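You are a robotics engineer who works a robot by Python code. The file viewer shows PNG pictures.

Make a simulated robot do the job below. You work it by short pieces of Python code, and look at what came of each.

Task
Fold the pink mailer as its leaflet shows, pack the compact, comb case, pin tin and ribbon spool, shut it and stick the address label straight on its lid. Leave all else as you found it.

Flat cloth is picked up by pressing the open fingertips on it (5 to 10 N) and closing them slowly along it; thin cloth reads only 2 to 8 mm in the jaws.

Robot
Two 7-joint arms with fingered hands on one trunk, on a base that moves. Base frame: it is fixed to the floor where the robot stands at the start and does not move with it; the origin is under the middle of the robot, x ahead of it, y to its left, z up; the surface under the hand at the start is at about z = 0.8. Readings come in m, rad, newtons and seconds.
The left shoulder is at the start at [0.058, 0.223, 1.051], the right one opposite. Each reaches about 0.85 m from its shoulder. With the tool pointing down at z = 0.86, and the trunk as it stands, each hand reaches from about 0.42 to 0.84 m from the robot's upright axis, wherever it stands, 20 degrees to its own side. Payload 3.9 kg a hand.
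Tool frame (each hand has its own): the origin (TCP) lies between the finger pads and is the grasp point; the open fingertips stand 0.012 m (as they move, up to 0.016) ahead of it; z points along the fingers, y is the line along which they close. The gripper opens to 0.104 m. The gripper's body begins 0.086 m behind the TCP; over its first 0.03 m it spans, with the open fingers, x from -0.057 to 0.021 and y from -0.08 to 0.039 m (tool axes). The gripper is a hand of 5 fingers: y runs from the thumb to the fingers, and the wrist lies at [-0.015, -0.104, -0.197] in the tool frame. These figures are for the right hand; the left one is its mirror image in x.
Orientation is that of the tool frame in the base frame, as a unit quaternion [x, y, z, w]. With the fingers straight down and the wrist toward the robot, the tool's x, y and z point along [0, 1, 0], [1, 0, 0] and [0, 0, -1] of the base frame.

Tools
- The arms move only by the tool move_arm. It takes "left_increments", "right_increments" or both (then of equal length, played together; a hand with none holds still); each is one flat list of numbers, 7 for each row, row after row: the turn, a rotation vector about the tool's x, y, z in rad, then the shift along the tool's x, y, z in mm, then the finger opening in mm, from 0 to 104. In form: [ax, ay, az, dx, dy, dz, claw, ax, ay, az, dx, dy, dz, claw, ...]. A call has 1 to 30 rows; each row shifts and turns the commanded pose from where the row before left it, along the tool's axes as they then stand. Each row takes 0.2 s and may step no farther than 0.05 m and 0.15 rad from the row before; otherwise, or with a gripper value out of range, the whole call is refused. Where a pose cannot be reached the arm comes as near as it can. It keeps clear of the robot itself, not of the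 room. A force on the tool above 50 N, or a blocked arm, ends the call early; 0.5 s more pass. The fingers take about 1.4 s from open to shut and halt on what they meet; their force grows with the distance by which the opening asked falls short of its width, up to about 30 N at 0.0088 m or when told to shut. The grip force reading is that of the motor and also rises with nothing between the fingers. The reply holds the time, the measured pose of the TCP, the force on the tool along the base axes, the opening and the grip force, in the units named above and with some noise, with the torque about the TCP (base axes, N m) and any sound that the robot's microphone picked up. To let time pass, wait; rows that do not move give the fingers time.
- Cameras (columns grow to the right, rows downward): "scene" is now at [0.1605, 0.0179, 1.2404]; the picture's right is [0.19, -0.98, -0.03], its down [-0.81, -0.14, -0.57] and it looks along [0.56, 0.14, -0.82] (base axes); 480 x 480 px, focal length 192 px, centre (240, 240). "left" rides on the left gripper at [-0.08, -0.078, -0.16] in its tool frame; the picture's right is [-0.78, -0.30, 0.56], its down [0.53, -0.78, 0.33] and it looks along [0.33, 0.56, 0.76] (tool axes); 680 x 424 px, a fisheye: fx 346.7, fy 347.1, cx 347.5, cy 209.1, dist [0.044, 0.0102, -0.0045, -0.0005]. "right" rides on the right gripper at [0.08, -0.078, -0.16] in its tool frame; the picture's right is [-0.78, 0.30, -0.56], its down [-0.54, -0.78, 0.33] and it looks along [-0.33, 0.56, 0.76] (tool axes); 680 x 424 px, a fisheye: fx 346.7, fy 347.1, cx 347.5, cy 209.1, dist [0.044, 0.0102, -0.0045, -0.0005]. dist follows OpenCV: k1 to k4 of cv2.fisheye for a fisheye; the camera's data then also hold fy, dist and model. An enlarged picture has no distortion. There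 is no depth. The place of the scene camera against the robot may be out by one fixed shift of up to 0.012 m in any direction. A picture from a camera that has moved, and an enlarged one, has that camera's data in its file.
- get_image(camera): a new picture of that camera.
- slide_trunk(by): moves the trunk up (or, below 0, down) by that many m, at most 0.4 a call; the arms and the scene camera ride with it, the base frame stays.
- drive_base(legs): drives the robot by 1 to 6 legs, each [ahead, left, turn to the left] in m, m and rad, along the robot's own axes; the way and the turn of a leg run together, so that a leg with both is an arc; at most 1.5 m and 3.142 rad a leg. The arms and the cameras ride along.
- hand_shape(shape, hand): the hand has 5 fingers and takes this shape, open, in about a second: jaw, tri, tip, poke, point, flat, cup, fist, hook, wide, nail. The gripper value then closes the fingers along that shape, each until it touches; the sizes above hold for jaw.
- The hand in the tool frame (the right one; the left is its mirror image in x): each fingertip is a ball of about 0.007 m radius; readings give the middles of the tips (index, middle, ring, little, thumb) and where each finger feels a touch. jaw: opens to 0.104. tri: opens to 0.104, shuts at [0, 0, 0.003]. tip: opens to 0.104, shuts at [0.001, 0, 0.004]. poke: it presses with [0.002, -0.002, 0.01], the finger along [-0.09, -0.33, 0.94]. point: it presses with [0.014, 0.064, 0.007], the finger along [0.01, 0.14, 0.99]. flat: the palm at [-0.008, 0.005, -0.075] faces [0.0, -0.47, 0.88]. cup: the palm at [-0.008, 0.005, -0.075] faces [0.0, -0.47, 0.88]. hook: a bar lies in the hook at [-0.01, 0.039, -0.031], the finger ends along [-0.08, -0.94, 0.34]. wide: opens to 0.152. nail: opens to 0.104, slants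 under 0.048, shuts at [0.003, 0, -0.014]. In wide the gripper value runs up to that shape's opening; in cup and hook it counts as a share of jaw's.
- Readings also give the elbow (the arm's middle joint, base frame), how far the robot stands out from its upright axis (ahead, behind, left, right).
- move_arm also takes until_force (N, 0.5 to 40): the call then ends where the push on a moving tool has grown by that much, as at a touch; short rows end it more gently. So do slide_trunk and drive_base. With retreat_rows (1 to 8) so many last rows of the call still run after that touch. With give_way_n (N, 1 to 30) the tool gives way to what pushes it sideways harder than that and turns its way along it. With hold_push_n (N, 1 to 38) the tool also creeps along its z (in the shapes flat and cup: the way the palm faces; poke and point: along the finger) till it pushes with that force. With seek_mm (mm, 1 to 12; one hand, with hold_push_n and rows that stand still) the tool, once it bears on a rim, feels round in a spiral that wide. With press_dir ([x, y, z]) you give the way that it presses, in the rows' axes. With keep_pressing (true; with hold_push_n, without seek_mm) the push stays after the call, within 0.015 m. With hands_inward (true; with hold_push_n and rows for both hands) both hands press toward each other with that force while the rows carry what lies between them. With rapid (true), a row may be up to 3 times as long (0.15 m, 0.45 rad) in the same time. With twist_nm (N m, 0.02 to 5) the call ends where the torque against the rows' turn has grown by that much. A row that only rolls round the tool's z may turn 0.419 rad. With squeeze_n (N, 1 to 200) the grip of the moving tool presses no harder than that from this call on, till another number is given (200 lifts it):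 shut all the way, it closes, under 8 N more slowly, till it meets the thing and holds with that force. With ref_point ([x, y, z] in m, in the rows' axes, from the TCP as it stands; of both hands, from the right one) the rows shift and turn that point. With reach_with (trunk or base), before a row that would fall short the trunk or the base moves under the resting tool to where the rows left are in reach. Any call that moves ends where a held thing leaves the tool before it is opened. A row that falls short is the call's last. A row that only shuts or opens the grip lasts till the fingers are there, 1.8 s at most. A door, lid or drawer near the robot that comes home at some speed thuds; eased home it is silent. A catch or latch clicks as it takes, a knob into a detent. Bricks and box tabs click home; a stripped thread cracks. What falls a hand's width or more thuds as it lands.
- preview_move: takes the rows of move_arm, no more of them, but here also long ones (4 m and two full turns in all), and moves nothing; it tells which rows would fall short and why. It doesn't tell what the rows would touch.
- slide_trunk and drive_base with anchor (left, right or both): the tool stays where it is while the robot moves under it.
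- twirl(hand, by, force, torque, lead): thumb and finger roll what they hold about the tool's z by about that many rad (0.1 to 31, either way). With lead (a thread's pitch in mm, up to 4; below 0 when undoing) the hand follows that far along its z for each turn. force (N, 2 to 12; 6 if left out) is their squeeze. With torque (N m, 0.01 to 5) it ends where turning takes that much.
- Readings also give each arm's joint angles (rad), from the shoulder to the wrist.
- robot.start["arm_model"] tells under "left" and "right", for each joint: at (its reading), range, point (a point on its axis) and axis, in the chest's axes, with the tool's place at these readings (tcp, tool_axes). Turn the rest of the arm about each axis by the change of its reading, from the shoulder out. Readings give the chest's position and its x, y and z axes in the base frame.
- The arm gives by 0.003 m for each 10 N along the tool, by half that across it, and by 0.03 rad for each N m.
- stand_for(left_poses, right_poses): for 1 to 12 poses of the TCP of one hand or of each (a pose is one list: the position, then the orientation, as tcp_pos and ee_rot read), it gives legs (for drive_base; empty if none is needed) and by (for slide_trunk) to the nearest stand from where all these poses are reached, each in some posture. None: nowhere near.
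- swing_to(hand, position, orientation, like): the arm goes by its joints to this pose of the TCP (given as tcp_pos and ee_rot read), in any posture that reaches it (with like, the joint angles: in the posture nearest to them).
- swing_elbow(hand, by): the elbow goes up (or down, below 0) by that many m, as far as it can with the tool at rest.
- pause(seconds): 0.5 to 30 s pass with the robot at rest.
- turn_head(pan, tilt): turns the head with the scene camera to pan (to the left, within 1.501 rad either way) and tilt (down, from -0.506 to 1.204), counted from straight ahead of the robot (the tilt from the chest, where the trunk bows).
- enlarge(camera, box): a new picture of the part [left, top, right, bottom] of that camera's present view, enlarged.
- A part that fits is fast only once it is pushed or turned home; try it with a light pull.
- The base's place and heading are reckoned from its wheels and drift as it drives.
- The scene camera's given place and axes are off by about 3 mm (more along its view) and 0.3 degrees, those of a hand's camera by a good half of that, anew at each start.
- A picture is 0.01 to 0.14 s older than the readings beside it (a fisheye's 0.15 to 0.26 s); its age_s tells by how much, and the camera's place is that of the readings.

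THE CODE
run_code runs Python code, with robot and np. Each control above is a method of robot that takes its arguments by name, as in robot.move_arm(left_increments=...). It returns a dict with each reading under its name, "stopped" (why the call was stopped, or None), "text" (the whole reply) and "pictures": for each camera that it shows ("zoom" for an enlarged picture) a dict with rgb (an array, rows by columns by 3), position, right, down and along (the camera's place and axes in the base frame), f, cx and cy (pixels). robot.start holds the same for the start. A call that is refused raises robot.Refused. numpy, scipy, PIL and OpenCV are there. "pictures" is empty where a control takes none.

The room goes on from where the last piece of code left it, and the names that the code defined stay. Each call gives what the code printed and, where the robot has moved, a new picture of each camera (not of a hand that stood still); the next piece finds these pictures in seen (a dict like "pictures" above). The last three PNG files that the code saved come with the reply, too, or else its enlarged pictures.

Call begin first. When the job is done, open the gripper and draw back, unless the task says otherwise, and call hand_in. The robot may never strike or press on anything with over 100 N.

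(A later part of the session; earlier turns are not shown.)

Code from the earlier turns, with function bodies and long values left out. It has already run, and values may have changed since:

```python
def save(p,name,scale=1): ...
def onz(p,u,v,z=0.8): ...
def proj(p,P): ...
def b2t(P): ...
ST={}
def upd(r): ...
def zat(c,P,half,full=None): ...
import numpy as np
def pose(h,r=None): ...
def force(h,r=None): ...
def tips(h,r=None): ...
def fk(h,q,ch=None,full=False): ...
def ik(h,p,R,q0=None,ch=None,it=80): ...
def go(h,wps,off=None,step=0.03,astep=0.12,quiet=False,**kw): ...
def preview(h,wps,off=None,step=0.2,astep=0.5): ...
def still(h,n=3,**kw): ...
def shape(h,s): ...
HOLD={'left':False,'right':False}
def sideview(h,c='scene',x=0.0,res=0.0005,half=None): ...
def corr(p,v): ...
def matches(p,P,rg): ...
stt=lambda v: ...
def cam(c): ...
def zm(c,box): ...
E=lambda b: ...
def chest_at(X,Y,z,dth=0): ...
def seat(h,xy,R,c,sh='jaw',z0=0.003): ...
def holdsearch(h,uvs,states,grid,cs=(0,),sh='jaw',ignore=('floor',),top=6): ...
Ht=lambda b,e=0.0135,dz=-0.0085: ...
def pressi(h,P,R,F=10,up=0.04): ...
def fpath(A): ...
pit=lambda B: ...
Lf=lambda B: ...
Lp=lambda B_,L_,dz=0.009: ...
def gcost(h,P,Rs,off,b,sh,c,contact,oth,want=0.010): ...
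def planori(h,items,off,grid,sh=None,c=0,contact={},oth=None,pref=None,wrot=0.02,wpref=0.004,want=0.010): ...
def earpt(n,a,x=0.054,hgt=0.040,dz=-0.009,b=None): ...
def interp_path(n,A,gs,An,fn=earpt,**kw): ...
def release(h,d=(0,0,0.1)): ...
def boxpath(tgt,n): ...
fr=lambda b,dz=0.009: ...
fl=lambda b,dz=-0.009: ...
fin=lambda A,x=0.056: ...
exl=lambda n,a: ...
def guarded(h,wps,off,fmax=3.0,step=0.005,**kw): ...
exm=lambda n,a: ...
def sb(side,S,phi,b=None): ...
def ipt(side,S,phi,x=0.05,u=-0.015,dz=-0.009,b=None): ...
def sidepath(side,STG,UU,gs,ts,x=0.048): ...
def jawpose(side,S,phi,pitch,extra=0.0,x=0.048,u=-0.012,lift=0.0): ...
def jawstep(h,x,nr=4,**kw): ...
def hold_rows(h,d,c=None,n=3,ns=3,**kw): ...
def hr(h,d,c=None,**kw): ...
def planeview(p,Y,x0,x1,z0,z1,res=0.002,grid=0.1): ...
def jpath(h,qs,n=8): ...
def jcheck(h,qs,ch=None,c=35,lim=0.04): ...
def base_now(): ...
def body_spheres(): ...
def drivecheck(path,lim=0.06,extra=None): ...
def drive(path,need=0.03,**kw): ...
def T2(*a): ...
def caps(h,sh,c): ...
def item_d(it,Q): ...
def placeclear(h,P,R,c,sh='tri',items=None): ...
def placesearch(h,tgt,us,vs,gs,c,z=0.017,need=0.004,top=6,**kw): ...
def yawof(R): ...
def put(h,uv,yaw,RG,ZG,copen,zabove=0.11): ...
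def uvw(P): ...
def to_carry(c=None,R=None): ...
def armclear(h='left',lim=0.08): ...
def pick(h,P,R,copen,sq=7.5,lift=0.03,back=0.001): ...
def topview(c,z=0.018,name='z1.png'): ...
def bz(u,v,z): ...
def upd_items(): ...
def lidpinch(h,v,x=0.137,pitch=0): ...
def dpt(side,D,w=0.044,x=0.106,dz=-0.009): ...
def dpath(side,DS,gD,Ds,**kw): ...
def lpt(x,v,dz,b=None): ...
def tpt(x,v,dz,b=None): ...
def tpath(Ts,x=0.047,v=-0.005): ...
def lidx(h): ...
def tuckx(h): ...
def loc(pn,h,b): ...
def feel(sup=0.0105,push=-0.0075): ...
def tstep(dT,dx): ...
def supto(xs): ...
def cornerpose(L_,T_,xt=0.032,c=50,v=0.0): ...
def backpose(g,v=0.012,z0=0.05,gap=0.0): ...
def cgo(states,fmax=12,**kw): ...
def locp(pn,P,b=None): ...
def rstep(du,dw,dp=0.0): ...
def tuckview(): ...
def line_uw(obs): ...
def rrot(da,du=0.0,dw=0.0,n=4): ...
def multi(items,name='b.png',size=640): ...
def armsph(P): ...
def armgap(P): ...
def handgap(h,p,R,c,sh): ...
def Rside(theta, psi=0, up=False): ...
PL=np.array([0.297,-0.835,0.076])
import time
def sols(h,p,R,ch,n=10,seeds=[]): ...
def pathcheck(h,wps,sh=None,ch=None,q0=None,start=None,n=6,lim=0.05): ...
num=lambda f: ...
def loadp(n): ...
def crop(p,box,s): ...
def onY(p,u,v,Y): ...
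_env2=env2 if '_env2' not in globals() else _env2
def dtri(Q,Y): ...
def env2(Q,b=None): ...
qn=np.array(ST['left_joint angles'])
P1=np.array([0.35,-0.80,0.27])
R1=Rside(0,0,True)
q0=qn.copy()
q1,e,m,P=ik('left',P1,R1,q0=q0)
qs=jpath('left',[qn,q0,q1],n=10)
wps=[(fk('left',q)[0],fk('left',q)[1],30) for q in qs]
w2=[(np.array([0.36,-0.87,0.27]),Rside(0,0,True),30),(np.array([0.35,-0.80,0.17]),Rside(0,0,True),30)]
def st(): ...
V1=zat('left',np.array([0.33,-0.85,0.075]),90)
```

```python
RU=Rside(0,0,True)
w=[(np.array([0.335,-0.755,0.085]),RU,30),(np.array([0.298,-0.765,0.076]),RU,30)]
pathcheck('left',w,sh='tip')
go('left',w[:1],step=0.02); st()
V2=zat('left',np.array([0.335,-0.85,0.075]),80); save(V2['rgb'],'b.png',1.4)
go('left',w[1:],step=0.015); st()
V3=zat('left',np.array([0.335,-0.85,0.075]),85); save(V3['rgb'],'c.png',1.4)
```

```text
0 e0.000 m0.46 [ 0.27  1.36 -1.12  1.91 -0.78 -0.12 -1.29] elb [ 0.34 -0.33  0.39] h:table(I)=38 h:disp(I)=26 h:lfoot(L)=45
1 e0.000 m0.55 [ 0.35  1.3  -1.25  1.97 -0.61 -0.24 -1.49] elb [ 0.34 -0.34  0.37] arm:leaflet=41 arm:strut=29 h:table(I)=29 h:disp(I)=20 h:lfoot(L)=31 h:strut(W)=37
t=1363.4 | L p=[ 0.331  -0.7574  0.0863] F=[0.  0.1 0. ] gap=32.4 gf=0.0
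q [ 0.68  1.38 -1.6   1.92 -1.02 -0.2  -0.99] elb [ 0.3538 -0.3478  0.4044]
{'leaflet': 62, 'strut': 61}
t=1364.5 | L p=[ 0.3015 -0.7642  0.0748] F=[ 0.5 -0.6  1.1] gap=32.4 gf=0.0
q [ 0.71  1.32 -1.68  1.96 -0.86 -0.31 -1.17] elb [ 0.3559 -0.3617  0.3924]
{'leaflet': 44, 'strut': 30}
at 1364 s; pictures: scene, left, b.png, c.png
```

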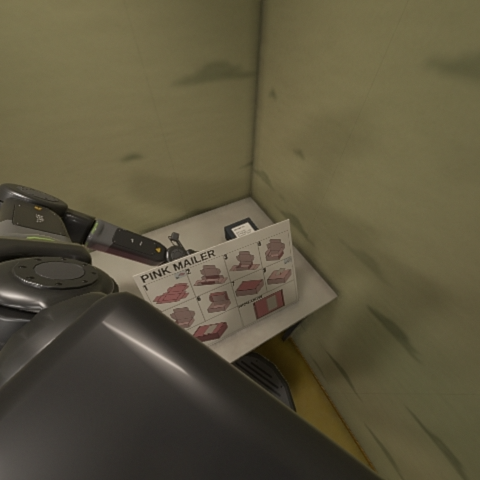

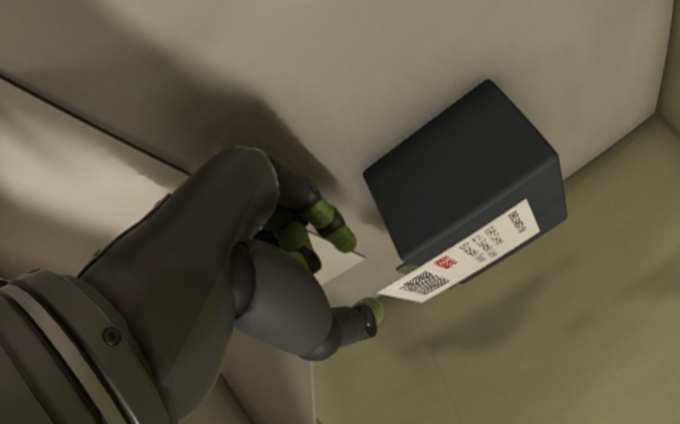

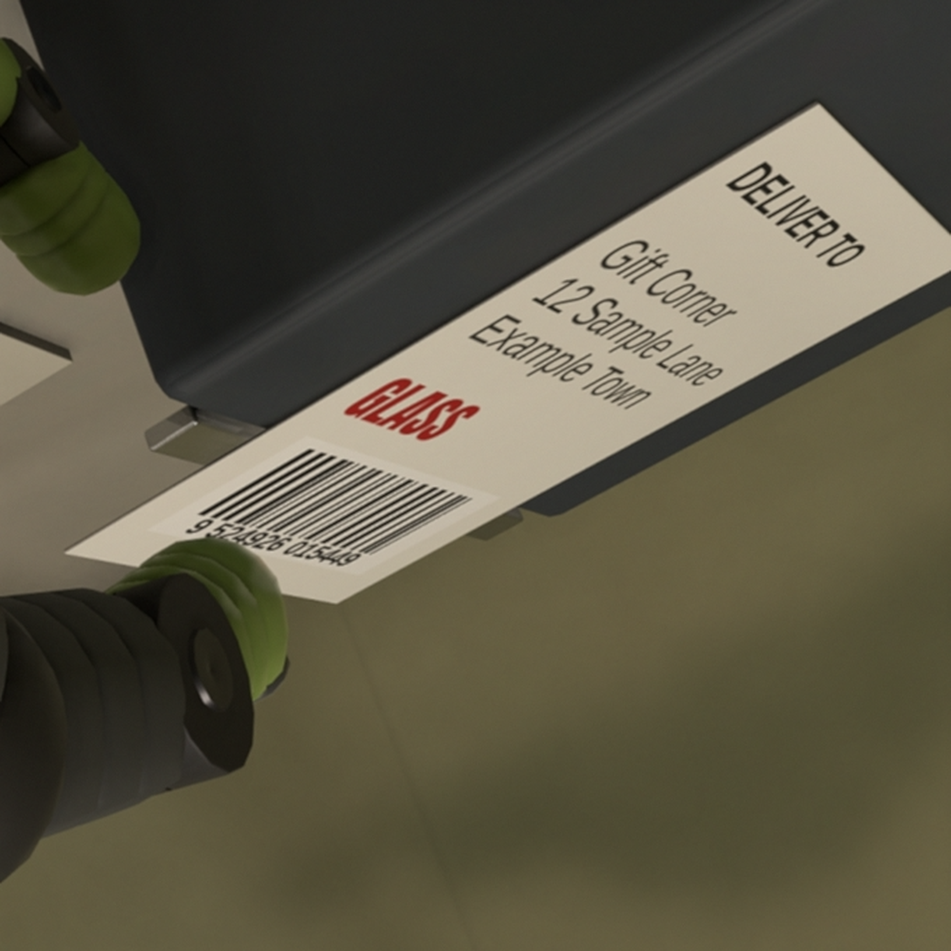

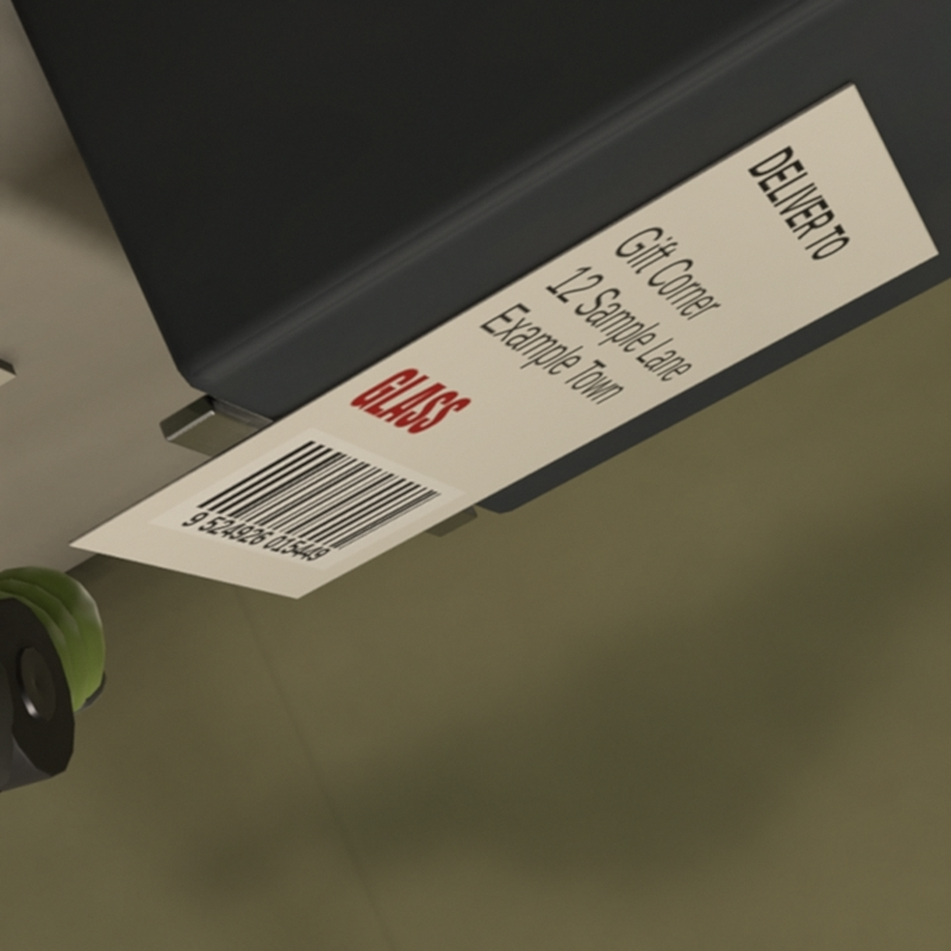

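```python
from scipy.optimize import least_squares
from scipy.spatial.transform import Rotation as Ro
def lcorn(x,Ln=0.1143,Wd=0.0762):
    R=Ro.from_euler('zyx',x[3:6],degrees=True).as_matrix()
    return {k:x[:3]+R@np.array([a*Ln/2,b*Wd/2,0]) for k,(a,b) in dict(TL=(1,1),TR=(1,-1),BL=(-1,1),BR=(-1,-1)).items()}
def lfit(obs,x0,free=False,flat=False):
    def f(x):
        C=lcorn(x[:6],*(x[6:8] if free else (0.1143,0.0762)))
        r=[]
        for p,s,d in obs:
            for k,uv in d.items(): r+=list(np.array(proj(p,C[k])).ravel()[:2]*s-np.array(uv))
        if flat: r+=list(x[4:6]*100)
        return np.array(r)
    s=least_squares(f,np.array(list(x0)+([0.1143,0.0762] if free else [])),x_scale=[.001]*3+[1]*3+([.001]*2 if free else []))
    print('fit',np.round(s.x,4),'rms',np.sqrt(np.mean(s.fun**2)).round(2))
    return s.x
obs=[(V1,1.4,dict(TL=(738,112),TR=(935,319))),(V2,1.4,dict(TL=(818,103),BL=(65,552),BR=(336,603))),(V3,1.4,dict(TL=(854,84),TR=(938,253),BL=(69,545),BR=(298,598)))]
x=lfit(obs,[0.343,-0.857,0.076,0,0,0]); print(lcorn(x))
x2=lfit(obs,[0.343,-0.857,0.076,0,0,0],free=True); print(lcorn(x2[:6],*x2[6:]))
x3=lfit(obs[2:],[0.343,-0.857,0.076,0,0,0]); print(lcorn(x3))
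x4=lfit(obs,[0.343,-0.857,0.076,0,0,0],free=True,flat=True); print(lcorn(x4[:6],*x4[6:]))
print('bar',T2((V2,(150,449),1.4),(V3,(166,439),1.4)), onz(V3,166/1.4,439/1.4,x[2]-0.001))
print(tips('left'))
```

```text
fit [ 0.3508 -0.8457  0.0773  1.9009 -0.031  -0.4314] rms 3.61
{'TL': array([ 0.4067, -0.8057,  0.0771]), 'TR': array([ 0.4092, -0.8818,  0.0776]), 'BL': array([ 0.2924, -0.8095,  0.077 ]), 'BR': array([ 0.2949, -0.8856,  0.0776])}
fit [ 0.35   -0.849   0.0761  2.2156 -0.0505 -0.2825  0.1165  0.0776] rms 2.51
{'TL': array([ 0.4067, -0.808 ,  0.0759]), 'TR': array([ 0.4097, -0.8855,  0.0763]), 'BL': array([ 0.2903, -0.8125,  0.0759]), 'BR': array([ 0.2933, -0.89  ,  0.0762])}
fit [ 0.3511 -0.8438  0.0775  2.1293 -0.0092 -0.2388] rms 0.25
{'TL': array([ 0.4068, -0.8036,  0.0773]), 'TR': array([ 0.4097, -0.8798,  0.0776]), 'BL': array([ 0.2926, -0.8079,  0.0773]), 'BR': array([ 0.2954, -0.884 ,  0.0776])}
fit [ 0.35   -0.8491  0.0761  2.1338 -0.0002 -0.0018  0.1165  0.0782] rms 2.43
{'TL': array([ 0.4068, -0.8078,  0.0761]), 'TR': array([ 0.4097, -0.886 ,  0.0761]), 'BL': array([ 0.2904, -0.8122,  0.0761]), 'BR': array([ 0.2933, -0.8903,  0.0761])}
bar (array([ 0.3161, -0.7958,  0.0762]), [0.0003, 0.0003]) [ 0.3166 -0.7946  0.0763]
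[[ 0.3022 -0.7684  0.0525]
 [ 0.2927 -0.7164  0.0791]
 [ 0.2769 -0.7095  0.0823]
 [ 0.2656 -0.7023  0.0825]
 [ 0.3019 -0.7671  0.0973]]
at 1364 s; pictures: none, as the robot has not moved
```

```python
RP=Rside(0,2,True)
w=[(np.array([0.301,-0.785,0.0765]),RP,24),(np.array([0.302,-0.821,0.0765]),RP,24)]
pathcheck('left',w,sh='tip')
go('left',w[:1],step=0.01); still('left',2) if False else None
print(pose('left')[0],tips('left')[[0,4]])
go('left',w[1:],step=0.005,until_force=3)
print(ST['stopped'],pose('left')[0],tips('left')[[0,4]],force('left')); st()
V4=zat('left',np.array([0.335,-0.845,0.075]),115); save(V4['rgb'],'b.png',1.4)
```

```text
0 e0.000 m0.56 [ 0.45  1.26 -1.33  1.95 -0.46 -0.29 -1.59] elb [ 0.34 -0.36  0.36] arm:leaflet=40 arm:strut=27 h:table(I)=31 h:disp(I)=2 h:lfoot(L)=30 h:strut(W)=37
1 e0.000 m0.57 [ 0.63  1.18 -1.46  1.9  -0.31 -0.32 -1.7 ] elb [ 0.35 -0.39  0.35] arm:leaflet=41 arm:strut=29 h:table(I)=32 h:disp(I)=-1 h:lfoot(L)=31 h:strut(W)=39
t=1365.6 | L p=[ 0.2984 -0.7852  0.0781] F=[-0.3 -0.7  0.2] gap=23.3 gf=0.1
[ 0.2984 -0.7852  0.0781] [[ 0.2998 -0.7885  0.0614]
 [ 0.2985 -0.7884  0.0954]]
t=1367.8 | L p=[ 0.3036 -0.8216  0.0763] F=[-0.1 -0.2 -0.2] gap=23.3 gf=0.0
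None [ 0.3036 -0.8216  0.0763] [[ 0.304  -0.8255  0.0568]
 [ 0.3033 -0.8244  0.0965]] [-0.0514 -0.1933 -0.2   ]
q [ 0.88  1.18 -1.77  1.9  -0.52 -0.36 -1.4 ] elb [ 0.3605 -0.4086  0.3749]
{'leaflet': 44, 'strut': 41}
at 1368 s; pictures: scene, left, b.png
```

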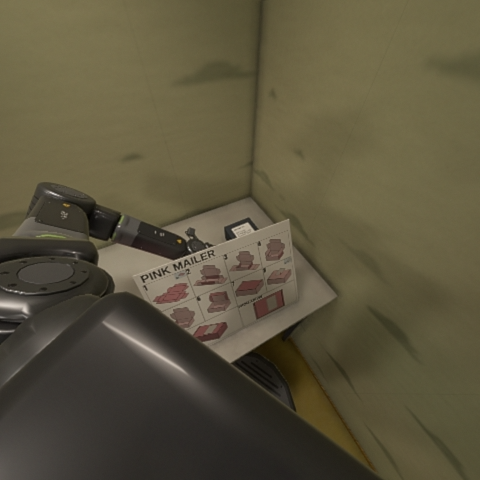

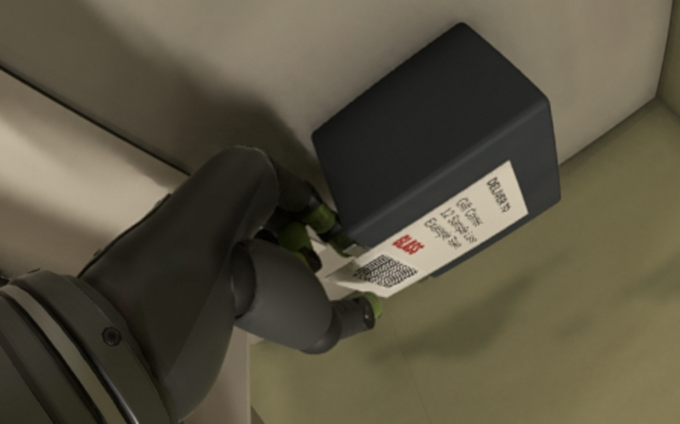

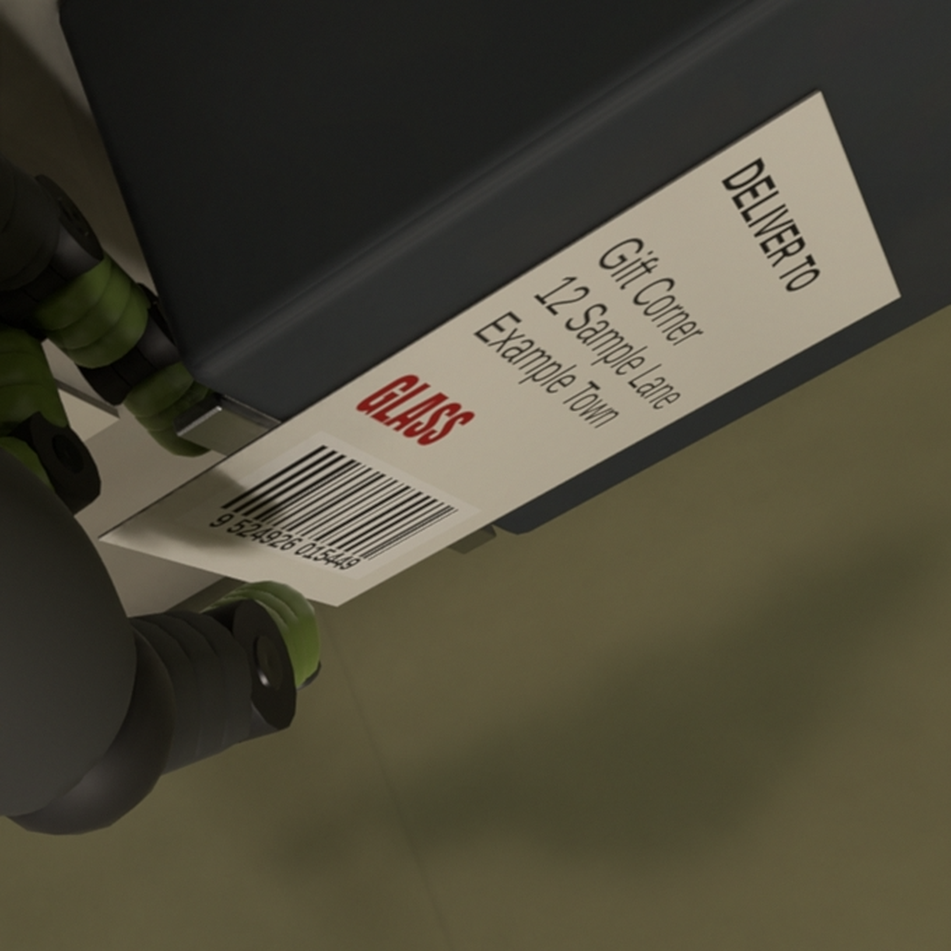

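```python
o4=(V4,1.4,dict(TL=(821,91),TR=(900,296),BL=(98,539),BR=(337,606)))
x5=lfit([o4],x); print(lcorn(x5))
x6=lfit([obs[2],o4],x,free=True); print(lcorn(x6[:6],*x6[6:]))
x7=lfit(obs+[o4],x,free=True); print(lcorn(x7[:6],*x7[6:]))
hr('left',(0,0,0),8,squeeze_n=6)
print(ST['left_finger_gap'],tips('left')[[0,4]],force('left'))
V5=zat('left',np.array([0.305,-0.825,0.076]),55); save(V5['rgb'],'b.png',1.4)
```

```text
fit [ 0.3502 -0.8434  0.0775  2.0142  0.0414 -0.169 ] rms 0.17
{'TL': array([ 0.4059, -0.8034,  0.0774]), 'TR': array([ 0.4086, -0.8795,  0.0776]), 'BL': array([ 0.2917, -0.8074,  0.0775]), 'BR': array([ 0.2944, -0.8835,  0.0777])}
fit [ 0.3508 -0.8429  0.0778  2.0396  0.035  -0.13    0.1138  0.0762] rms 2.56
{'TL': array([ 0.4063, -0.8027,  0.0777]), 'TR': array([ 0.409 , -0.8789,  0.0779]), 'BL': array([ 0.2926, -0.8068,  0.0778]), 'BR': array([ 0.2953, -0.883 ,  0.0779])}
fit [ 0.3499 -0.8487  0.076   2.0607  0.0176 -0.1189  0.1166  0.0781] rms 3.24
{'TL': array([ 0.4067, -0.8076,  0.0759]), 'TR': array([ 0.4095, -0.8856,  0.0761]), 'BL': array([ 0.2902, -0.8117,  0.0759]), 'BR': array([ 0.293 , -0.8898,  0.0761])}
t=1369.6 | L p=[ 0.3037 -0.8214  0.0764] F=[ 0.2  0.  -0.2] gap=7.0 gf=0.2
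0.007 [[ 0.3052 -0.8249  0.0652]
 [ 0.3035 -0.8243  0.089 ]] [-0.0133  0.7279 -1.2   ]
at 1370 s; pictures: scene, left, b.png
```

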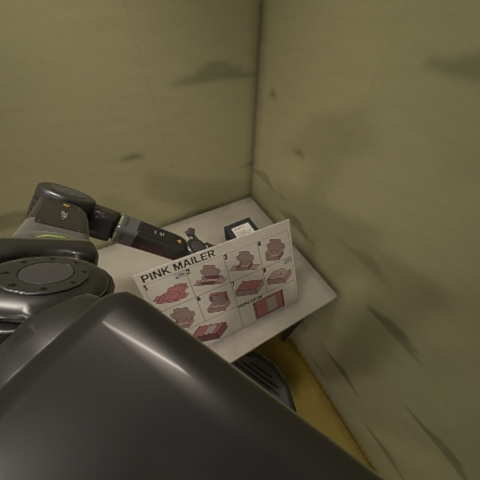

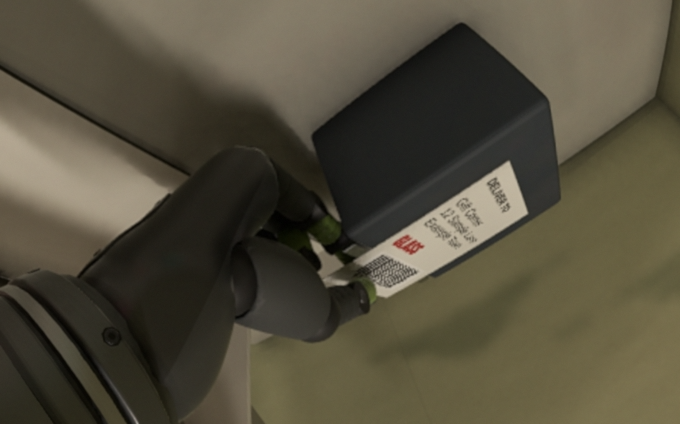

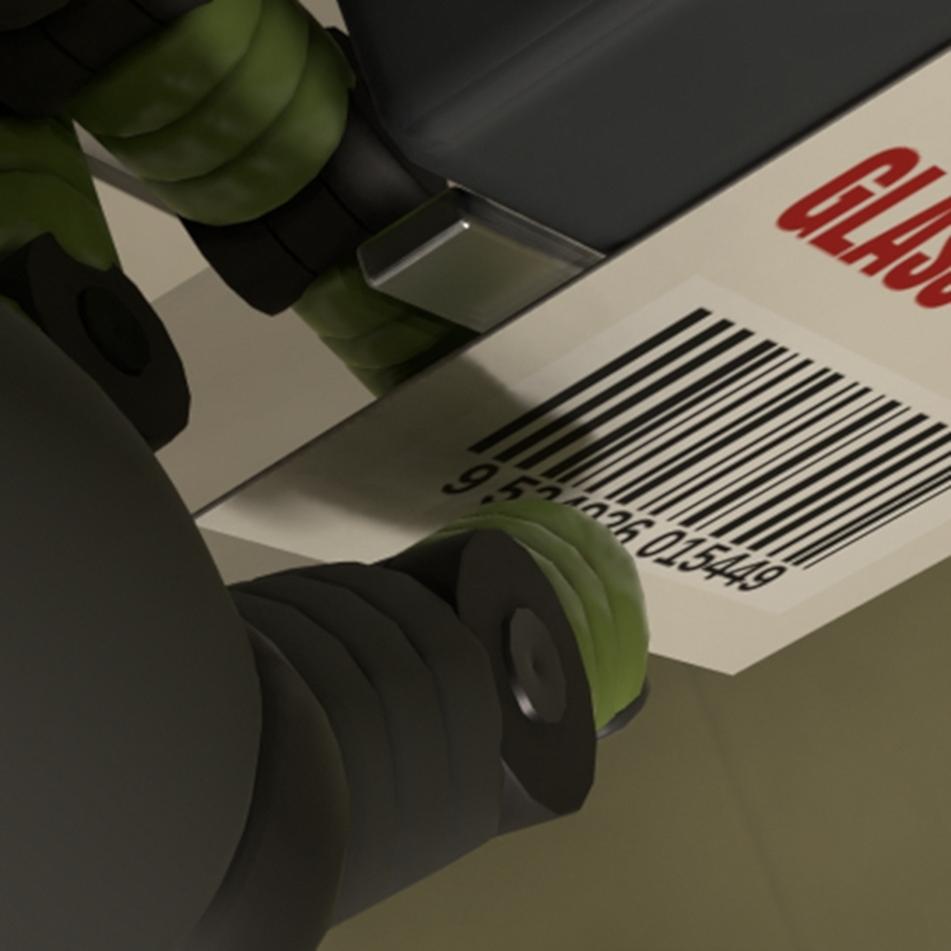

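```python
r=hr('left',(0,0,0),0,squeeze_n=7)
print(ST['text'][-700:])
print(tips('left')[[0,4]])
HOLD['left']=True
V6=zat('left',np.array([0.335,-0.845,0.075]),115); save(V6['rgb'],'b.png',1.4)
```

```text
t=1371.7 | L p=[ 0.3037 -0.8214  0.0764] F=[-0.1  0.1  0. ] gap=0.1 gf=7.1 touch:I[ 0.306 -0.824  0.078],T[ 0.305 -0.825  0.078]
-0.01]
right_finger_gap: 0.0502
right_gripper_force: 0.0
right_shape: jaw
right_fingertips: [[0.0059, 0.032, 0.0042], [-0.0109, 0.032, 0.0035], [-0.0271, 0.0332, -0.0002], [-0.0419, 0.0346, -0.0121], [-0.0002, -0.0332, 0.0029]]
right_joint angles: [-0.478, 0.25, -0.182, 0.878, 0.522, -0.222, 0.599]
right_elbow: [-0.1406, -0.2528, 0.9805]
left joints allow a turn about the tool's z of: [2.793, -6.283]
trunk travel left (down, up): [-0.383, 0.008]
robot x, y, heading: [0.1569, -0.1148, -0.763]
stands out: [0.455, 0.309, 0.59, 0.366]
chest position: [0.1309, -0.0925, 1.2684]
chest axes: [[0.7251, -0.6886, 0.0009], [0.6886, 0.7251, -0.0008], [-0.0001, 0.0011, 1.0]]
head pan, tilt: [0.552, 0.901]
[[ 0.3057 -0.8255  0.0743]
 [ 0.3035 -0.8234  0.0812]]
at 1372 s; pictures: scene, left, b.png
```

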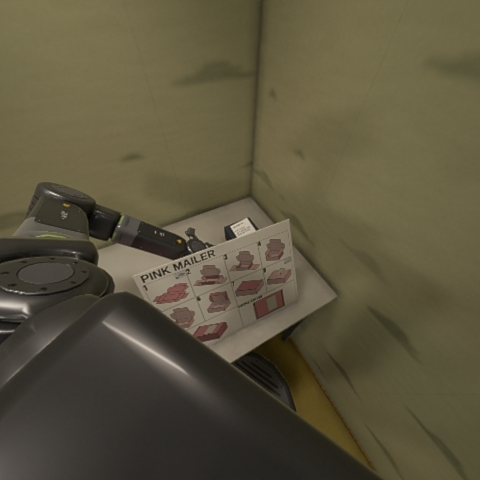

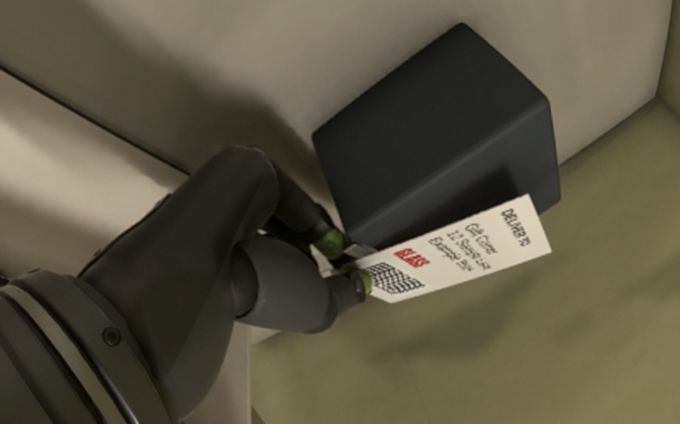

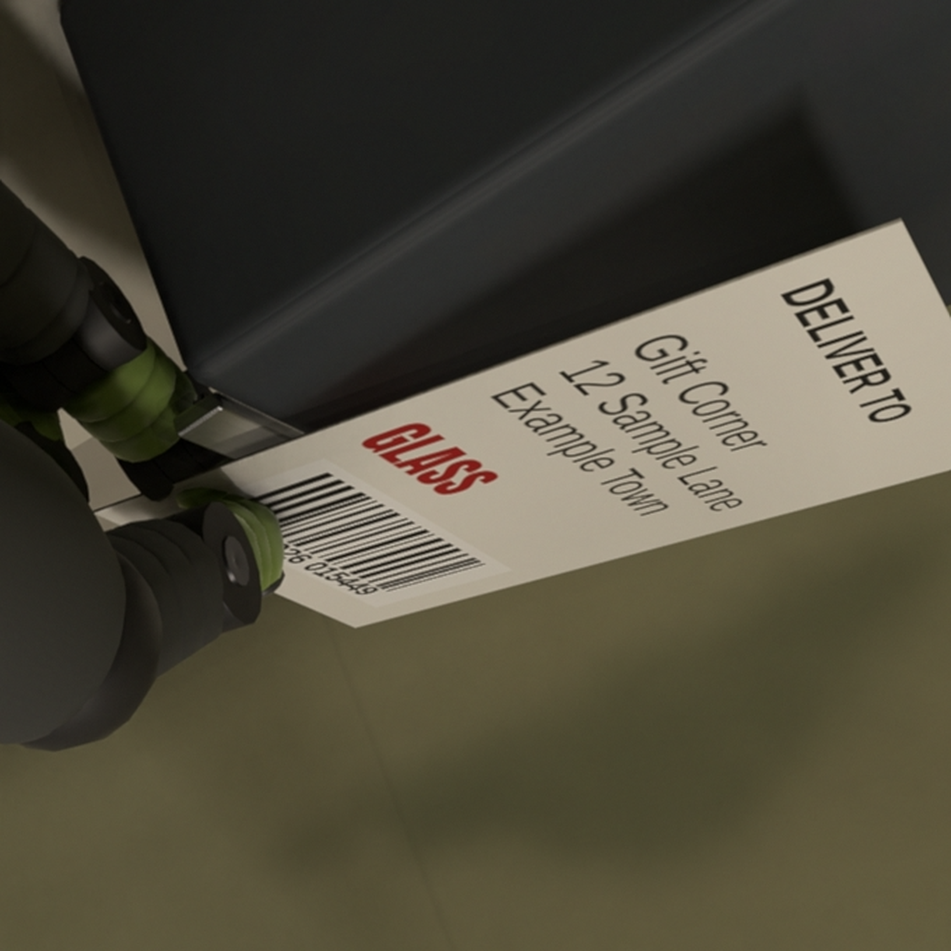

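```python
V7=zat('left',np.array([0.345,-0.845,0.09]),135)
upd(robot.pause(seconds=2))
V8=zat('left',np.array([0.345,-0.845,0.09]),135); save(V8['rgb'],'b.png',1.4)
d=np.abs(V7['rgb'].astype(float)-V8['rgb']).sum(2); save(np.clip(np.dstack([d,d,d])*2,0,255).astype(np.uint8),'c.png',1)
print(ST['left_finger_gap'],ST['left_gripper_force'],ST['left_fingertips'],ST.get('left_touch'),ST.get('left_mean force'))
```

```text
0.0001 6.9 [[-0.0018, 0.0021, 0.0042], [0.009, -0.0018, -0.0584], [0.0249, -0.0041, -0.0658], [0.0371, -0.0062, -0.0709], [-0.0005, -0.005, 0.0014]] [[-0.002, -0.0018, 0.003], None, None, None, [-0.0014, -0.0011, 0.0029]] [0.01, 0.22, -0.17]
at 1374 s; pictures: scene, b.png, c.png
```

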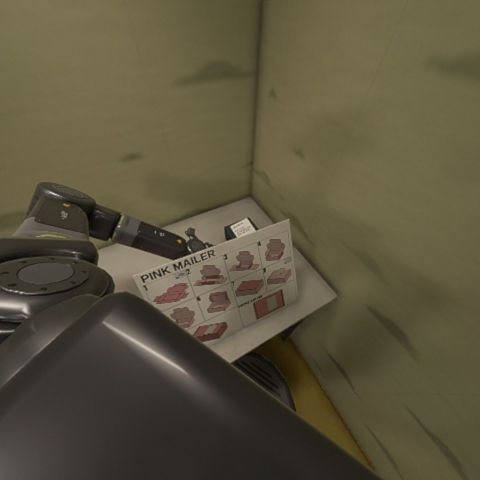

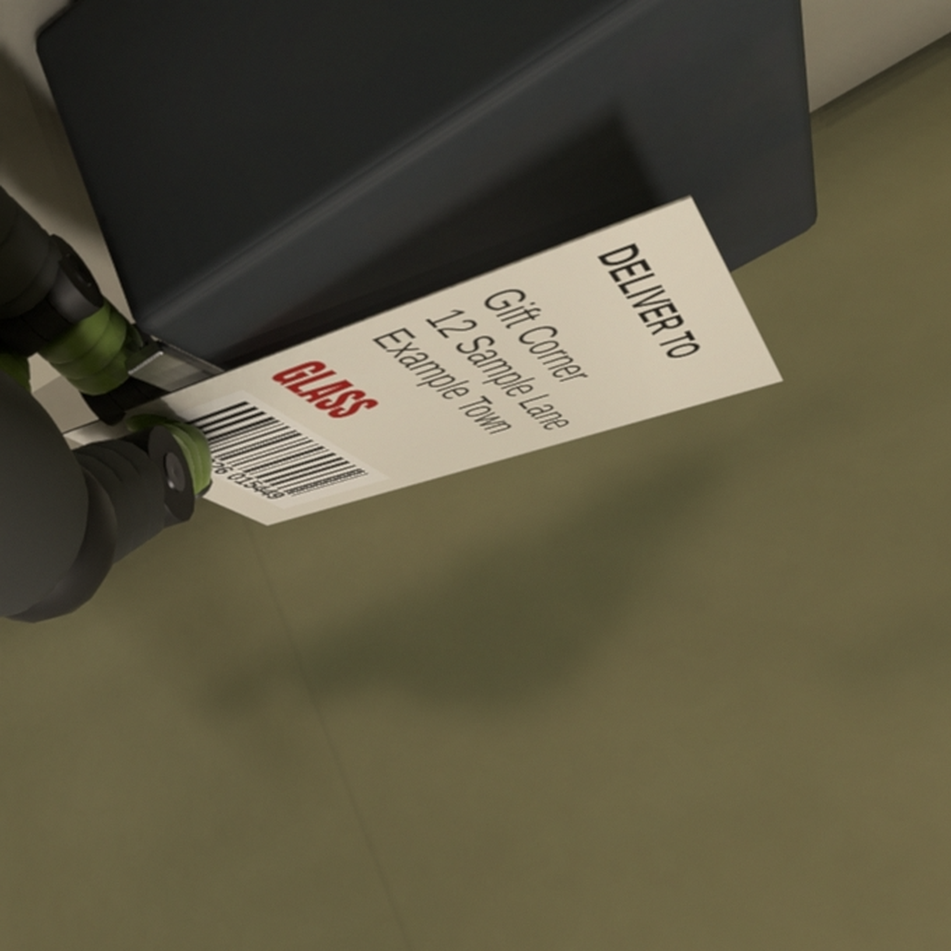

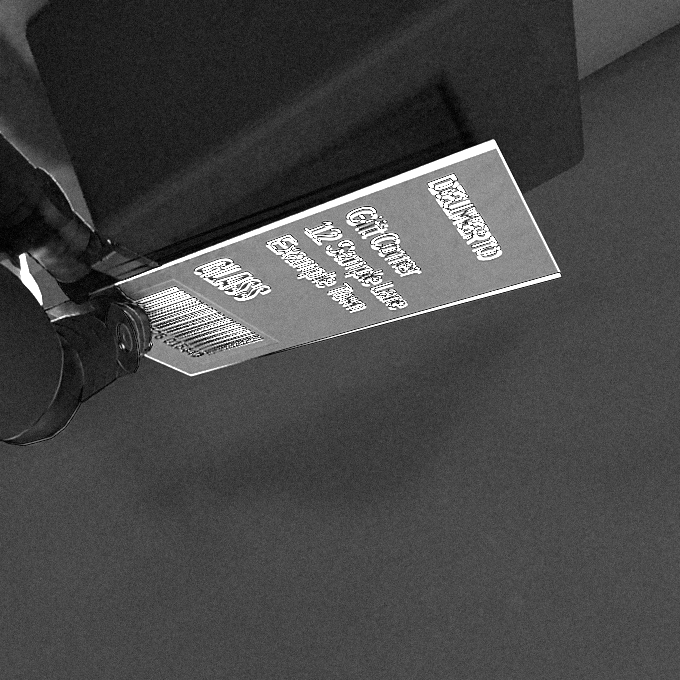

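```python
from scipy.ndimage import map_coordinates, gaussian_filter
def projn(p,Q):
    d=Q-p['position']; X=d@p['right'];Y=d@p['down'];Z=d@p['along']
    assert p.get('model')!='fisheye'
    return np.column_stack([p['cx']+p['f']*X/Z,p['cy']+p.get('fy',p['f'])*Y/Z])
print({k:v for k,v in V4.items() if k!='rgb'}, proj(V4,np.array([0.35,-0.84,0.07])), projn(V4,np.array([[0.35,-0.84,0.07]])))
RES=0.0004
ga,gb=np.meshgrid(np.arange(-0.055,0.0551,RES),np.arange(-0.036,0.0361,RES),indexing='ij')
LP=np.column_stack([ga.ravel(),gb.ravel(),np.zeros(ga.size)])
def lR(x): return Ro.from_euler('zyx',x[3:6],degrees=True).as_matrix()
def lsample(p,x):
    uv=projn(p,x[:3]+LP@lR(x).T); g=p['rgb'][:,:,1].astype(float)
    return map_coordinates(g,[uv[:,1]-0.5,uv[:,0]-0.5],order=1,mode='nearest').reshape(ga.shape)
def hp(a,s): 
    b=gaussian_filter(a,s); m=gaussian_filter(a,max(12,4*s)); return (b-m)/(m+5)
TEMP=lsample(V3,x3)
MASK=~((ga<-0.028)&(gb>-0.005))
def ltrack(ps,x0,sig=(6,3,1.2),mask=None,quiet=False):
    if isinstance(ps,dict): ps=[ps]
    x=np.array(x0[:6],float); mk=MASK if mask is None else mask
    for s in sig:
        T=hp(TEMP,s)[mk]; T=T/np.linalg.norm(T)
        def f(x):
            o=[]
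            for p in ps:
                I=hp(lsample(p,x),s)[mk]; o.append(I/np.linalg.norm(I)-T)
            return np.concatenate(o)[::3]
        r=least_squares(f,x,x_scale=[.001]*3+[1]*3,diff_step=None,jac='2-point',max_nfev=25) if False else least_squares(lambda y:f(x+y*np.array([.001]*3+[1]*3)),np.zeros(6),jac=lambda y:np.column_stack([(f(x+(y+0.05*e)*np.array([.001]*3+[1]*3))-f(x+(y-0.05*e)*np.array([.001]*3+[1]*3)))/0.1 for e in np.eye(6)]),max_nfev=10)
        x=x+r.x*np.array([.001]*3+[1]*3)
    if not quiet: print('track',np.round(x,4),'ncc %.3f'%(1-3*r.cost/len(ps)))
    return x
t0=time.time()
x8=lfit([(V8,1.4,dict(TL=(691,197),TR=(783,380),BR=(268,524)))],x5)
x8=ltrack(V8,x8,sig=(3,1.2)); x7=ltrack(V7,x8,sig=(3,1.2)); print(time.time()-t0)
V9=zat('left',np.array([0.345,-0.845,0.09]),135); print(ST['time_s'])
x9=ltrack(V9,x8,sig=(3,1.2))
save(np.dstack([np.hstack([TEMP,lsample(V9,x9)])[::-1,::-1]]*3).astype(np.uint8),'b.png',2)
```

```text
{'position': array([ 0.3804, -0.656 ,  0.1545]), 'right': array([ 0.7957, -0.5264,  0.2996]), 'down': array([-0.5226, -0.3465,  0.779 ]), 'along': array([-0.3063, -0.7764, -0.5508]), 'f': 895.8, 'cx': 137.1, 'cy': 199.2, 'age_s': 0.206} [[350.4586 261.6127]] [[350.4586 261.6127]]
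fit [  0.3502  -0.8405   0.0903   3.4787 -12.8507  -7.1167] rms 0.0
track [  0.35    -0.8401   0.0905   3.5368 -12.7569  -7.0409] ncc 0.988
track [  0.3498  -0.8401   0.091    3.5516 -13.4961  -6.8439] ncc 0.989
4.5098583698272705
1373.7
track [  0.35    -0.8401   0.0905   3.5369 -12.7568  -7.04  ] ncc 0.988
at 1374 s; pictures: b.png
```

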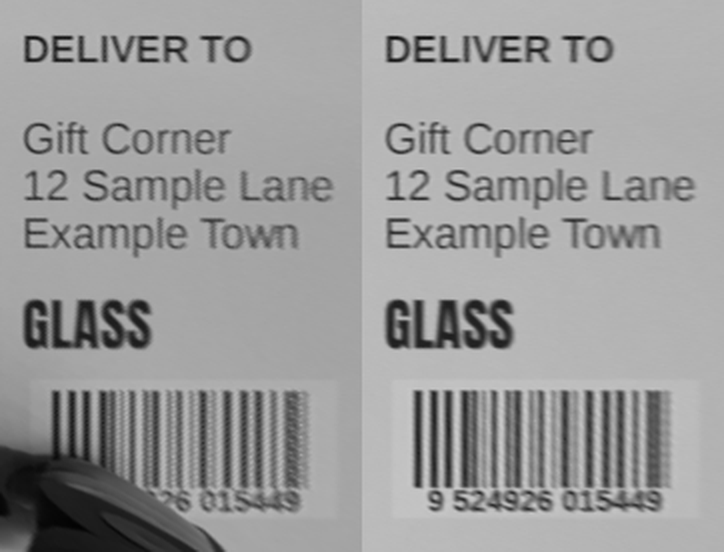

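```python
def inhand(x):
    p,R=pose('left'); RL=lR(x)
    tm=(tips('left')[0]+tips('left')[4])/2
    print('pinch on label (a,b,n) mm',np.round(RL.T@(tm-x[:3])*1000,1),'tips',np.round(RL.T@(tips('left')[0]-x[:3])*1000,1),np.round(RL.T@(tips('left')[4]-x[:3])*1000,1),'gap',ST['left_finger_gap'],'gf',ST['left_gripper_force'],'t',ST['time_s'])
    return R.T@(x[:3]-p), R.T@RL
def lpred(IH):
    p,R=pose('left'); return np.concatenate([p+R@IH[0],Ro.from_matrix(R@IH[1]).as_euler('zyx',degrees=True)])
def lsee(sig=(3,1.2),name='b.png'):
    global IH,XL,VL
    x=lpred(IH); VL=zat('left',x[:3],135); save(VL['rgb'],name,1.2)
    XL=ltrack(VL,x,sig=sig); old=IH; IH=inhand(XL)
    print('turn in hand since last',np.round(np.degrees(Ro.from_matrix(old[1].T@IH[1]).as_rotvec()),2))
IH=inhand(x9)
upd(robot.pause(seconds=3)); lsee()
```

```text
pinch on label (a,b,n) mm [-45.2  20.2  -0.4] tips [-45.4  19.2  -4.2] [-45.   21.1   3.3] gap 0.0001 gf 6.9 t 1373.7
track [  0.3501  -0.8401   0.0905   3.5316 -12.7577  -7.0314] ncc 0.988
pinch on label (a,b,n) mm [-45.2  20.2  -0.4] tips [-45.4  19.2  -4.1] [-45.   21.1   3.4] gap 0.0001 gf 6.6 t 1376.7
turn in hand since last [ 0.01  0.18 -0.15]
at 1377 s; pictures: scene, b.png
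```

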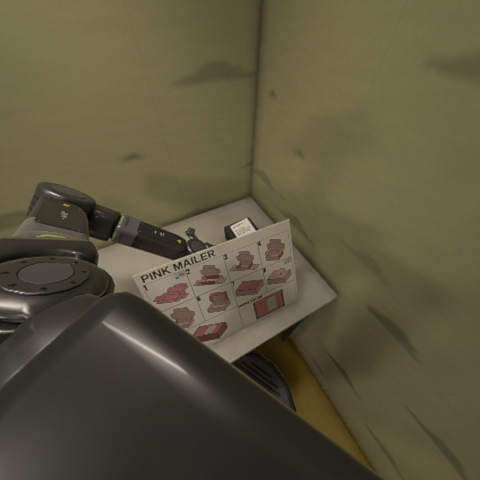

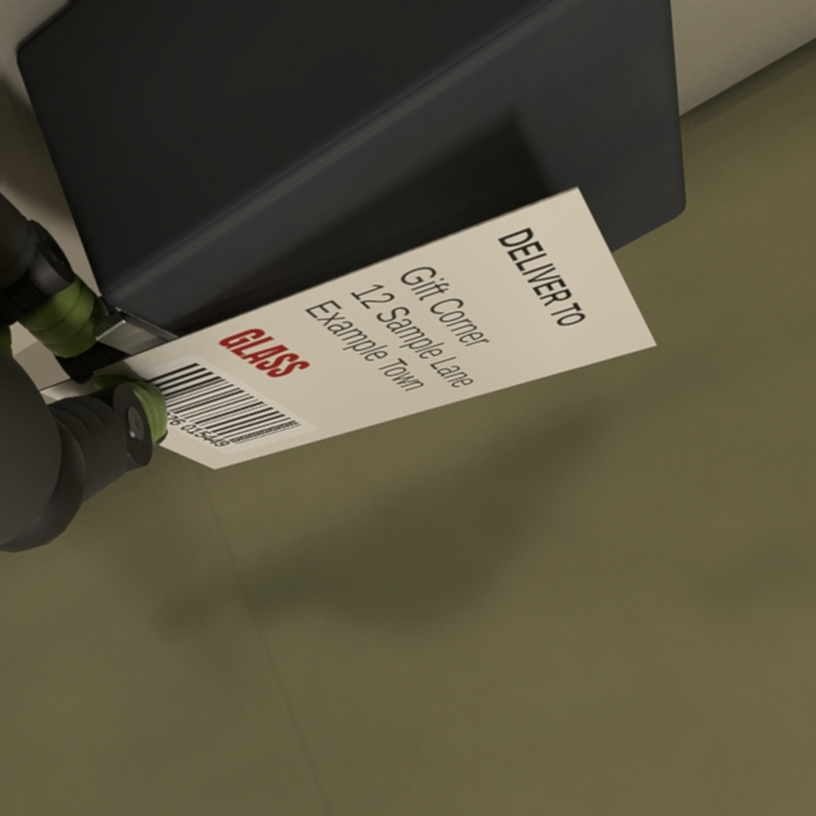

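```python
p,R=pose('left')
go('left',[(p+np.array([0,0,0.012]),RP,0),(p+np.array([0.01,0,0.028]),RP,0)],step=0.004)
print(ST['stopped']); st(); lsee()
```

```text
t=1378.8 | L p=[ 0.3126 -0.8232  0.1029] F=[-0.3  0.1 -0.6] gap=0.1 gf=7.8 touch:I[ 0.315 -0.825  0.104],T[ 0.315 -0.826  0.104]
None
q [ 0.99  1.23 -1.82  1.95 -0.4  -0.33 -1.49] elb [ 0.3666 -0.4024  0.3938]
{'leaflet': 40, 'strut': 57}
track [  0.3597  -0.8438   0.1174   3.4004 -11.5509  -7.0969] ncc 0.986
pinch on label (a,b,n) mm [-44.9  21.7  -1. ] tips [-44.4  20.7  -5.1] [-45.3  22.7   3.2] gap 0.0001 gf 7.8 t 1378.8
turn in hand since last [0.15 1.06 0.26]
at 1379 s; pictures: scene, left, b.png
```

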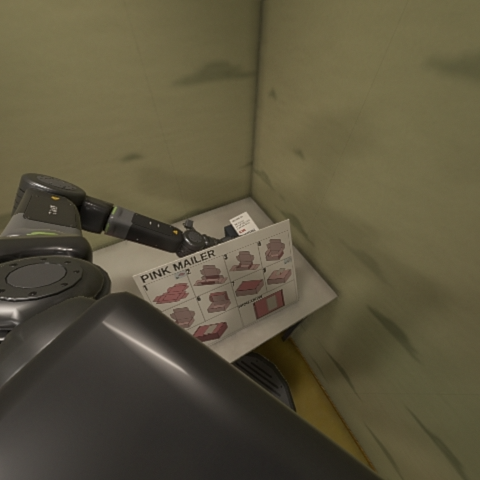

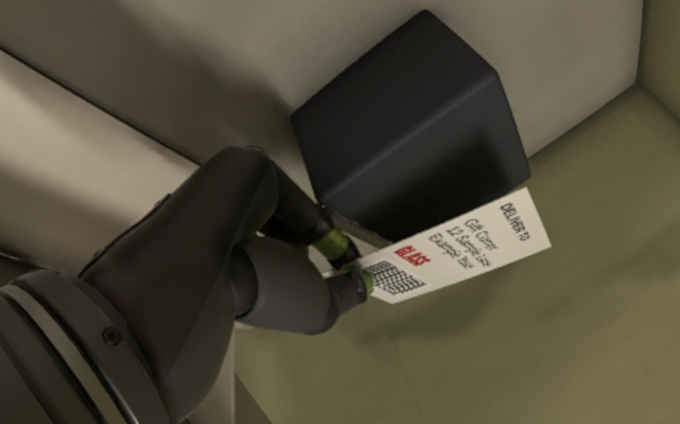

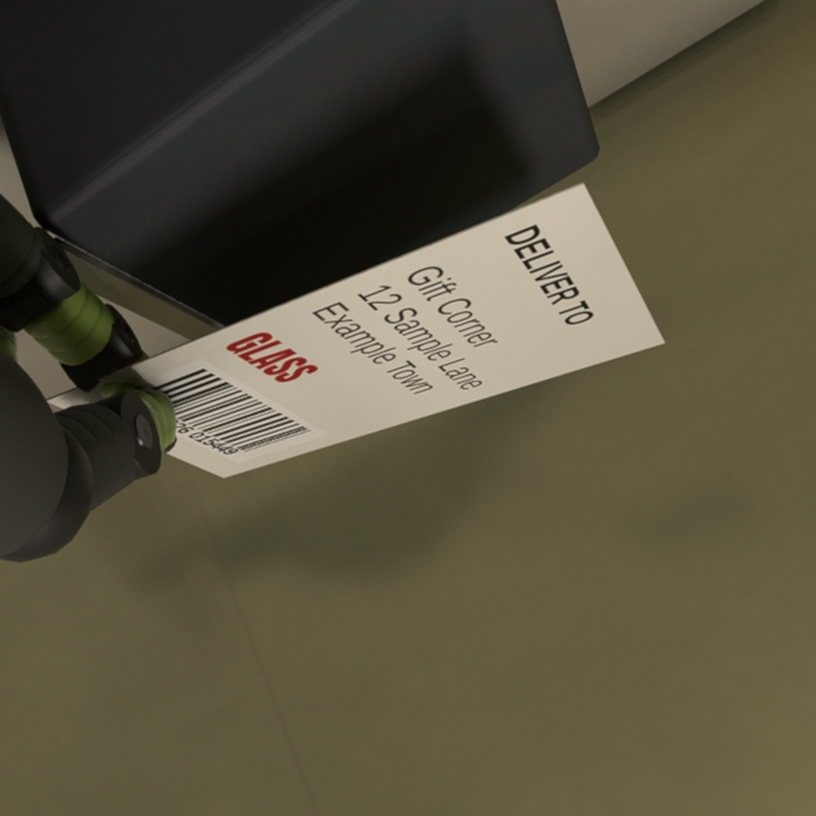

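```python
upd(robot.pause(seconds=1)); lsee(); print(ST['left_fingertips'][0],ST['left_fingertips'][4],ST['left_touch'])
p,R=pose('left')
go('left',[(p+np.array([0.02,0,0.02]),RP,0)],step=0.004)
upd(robot.pause(seconds=0.5)); lsee(); print(ST['left_fingertips'][0],ST['left_fingertips'][4],ST['left_touch'])
```

```text
track [  0.3595  -0.844    0.1172   3.3822 -11.5478  -7.1189] ncc 0.986
pinch on label (a,b,n) mm [-44.8  21.7  -1. ] tips [-44.4  20.7  -5.2] [-45.2  22.7   3.2] gap 0.0001 gf 7.2 t 1379.8
turn in hand since last [-0.02 -0.09  0.06]
[-0.0033, 0.0018, 0.0046] [-0.0008, -0.0059, 0.0016] [[-0.0015, -0.0009, 0.0033], None, None, None, [-0.0019, -0.0008, 0.0024]]
t=1381.9 | L p=[ 0.3329 -0.8207  0.1232] F=[-0.7 -0.1  0.2] gap=0.1 gf=6.7 touch:I[ 0.335 -0.823  0.124],T[ 0.335 -0.823  0.124]
track [  0.3803  -0.8415   0.138    3.8115 -11.5767  -7.2286] ncc 0.987
pinch on label (a,b,n) mm [-45.   22.2  -0.9] tips [-44.6  21.2  -5.1] [-45.4  23.2   3.3] gap 0.0001 gf 6.9 t 1382.4
turn in hand since last [-0.17  0.11  0.07]
[-0.0033, 0.0018, 0.0046] [-0.0008, -0.0059, 0.0016] [[-0.0016, -0.0011, 0.0027], None, None, None, [-0.0022, -0.0007, 0.0031]]
at 1382 s; pictures: scene, left, b.png
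```

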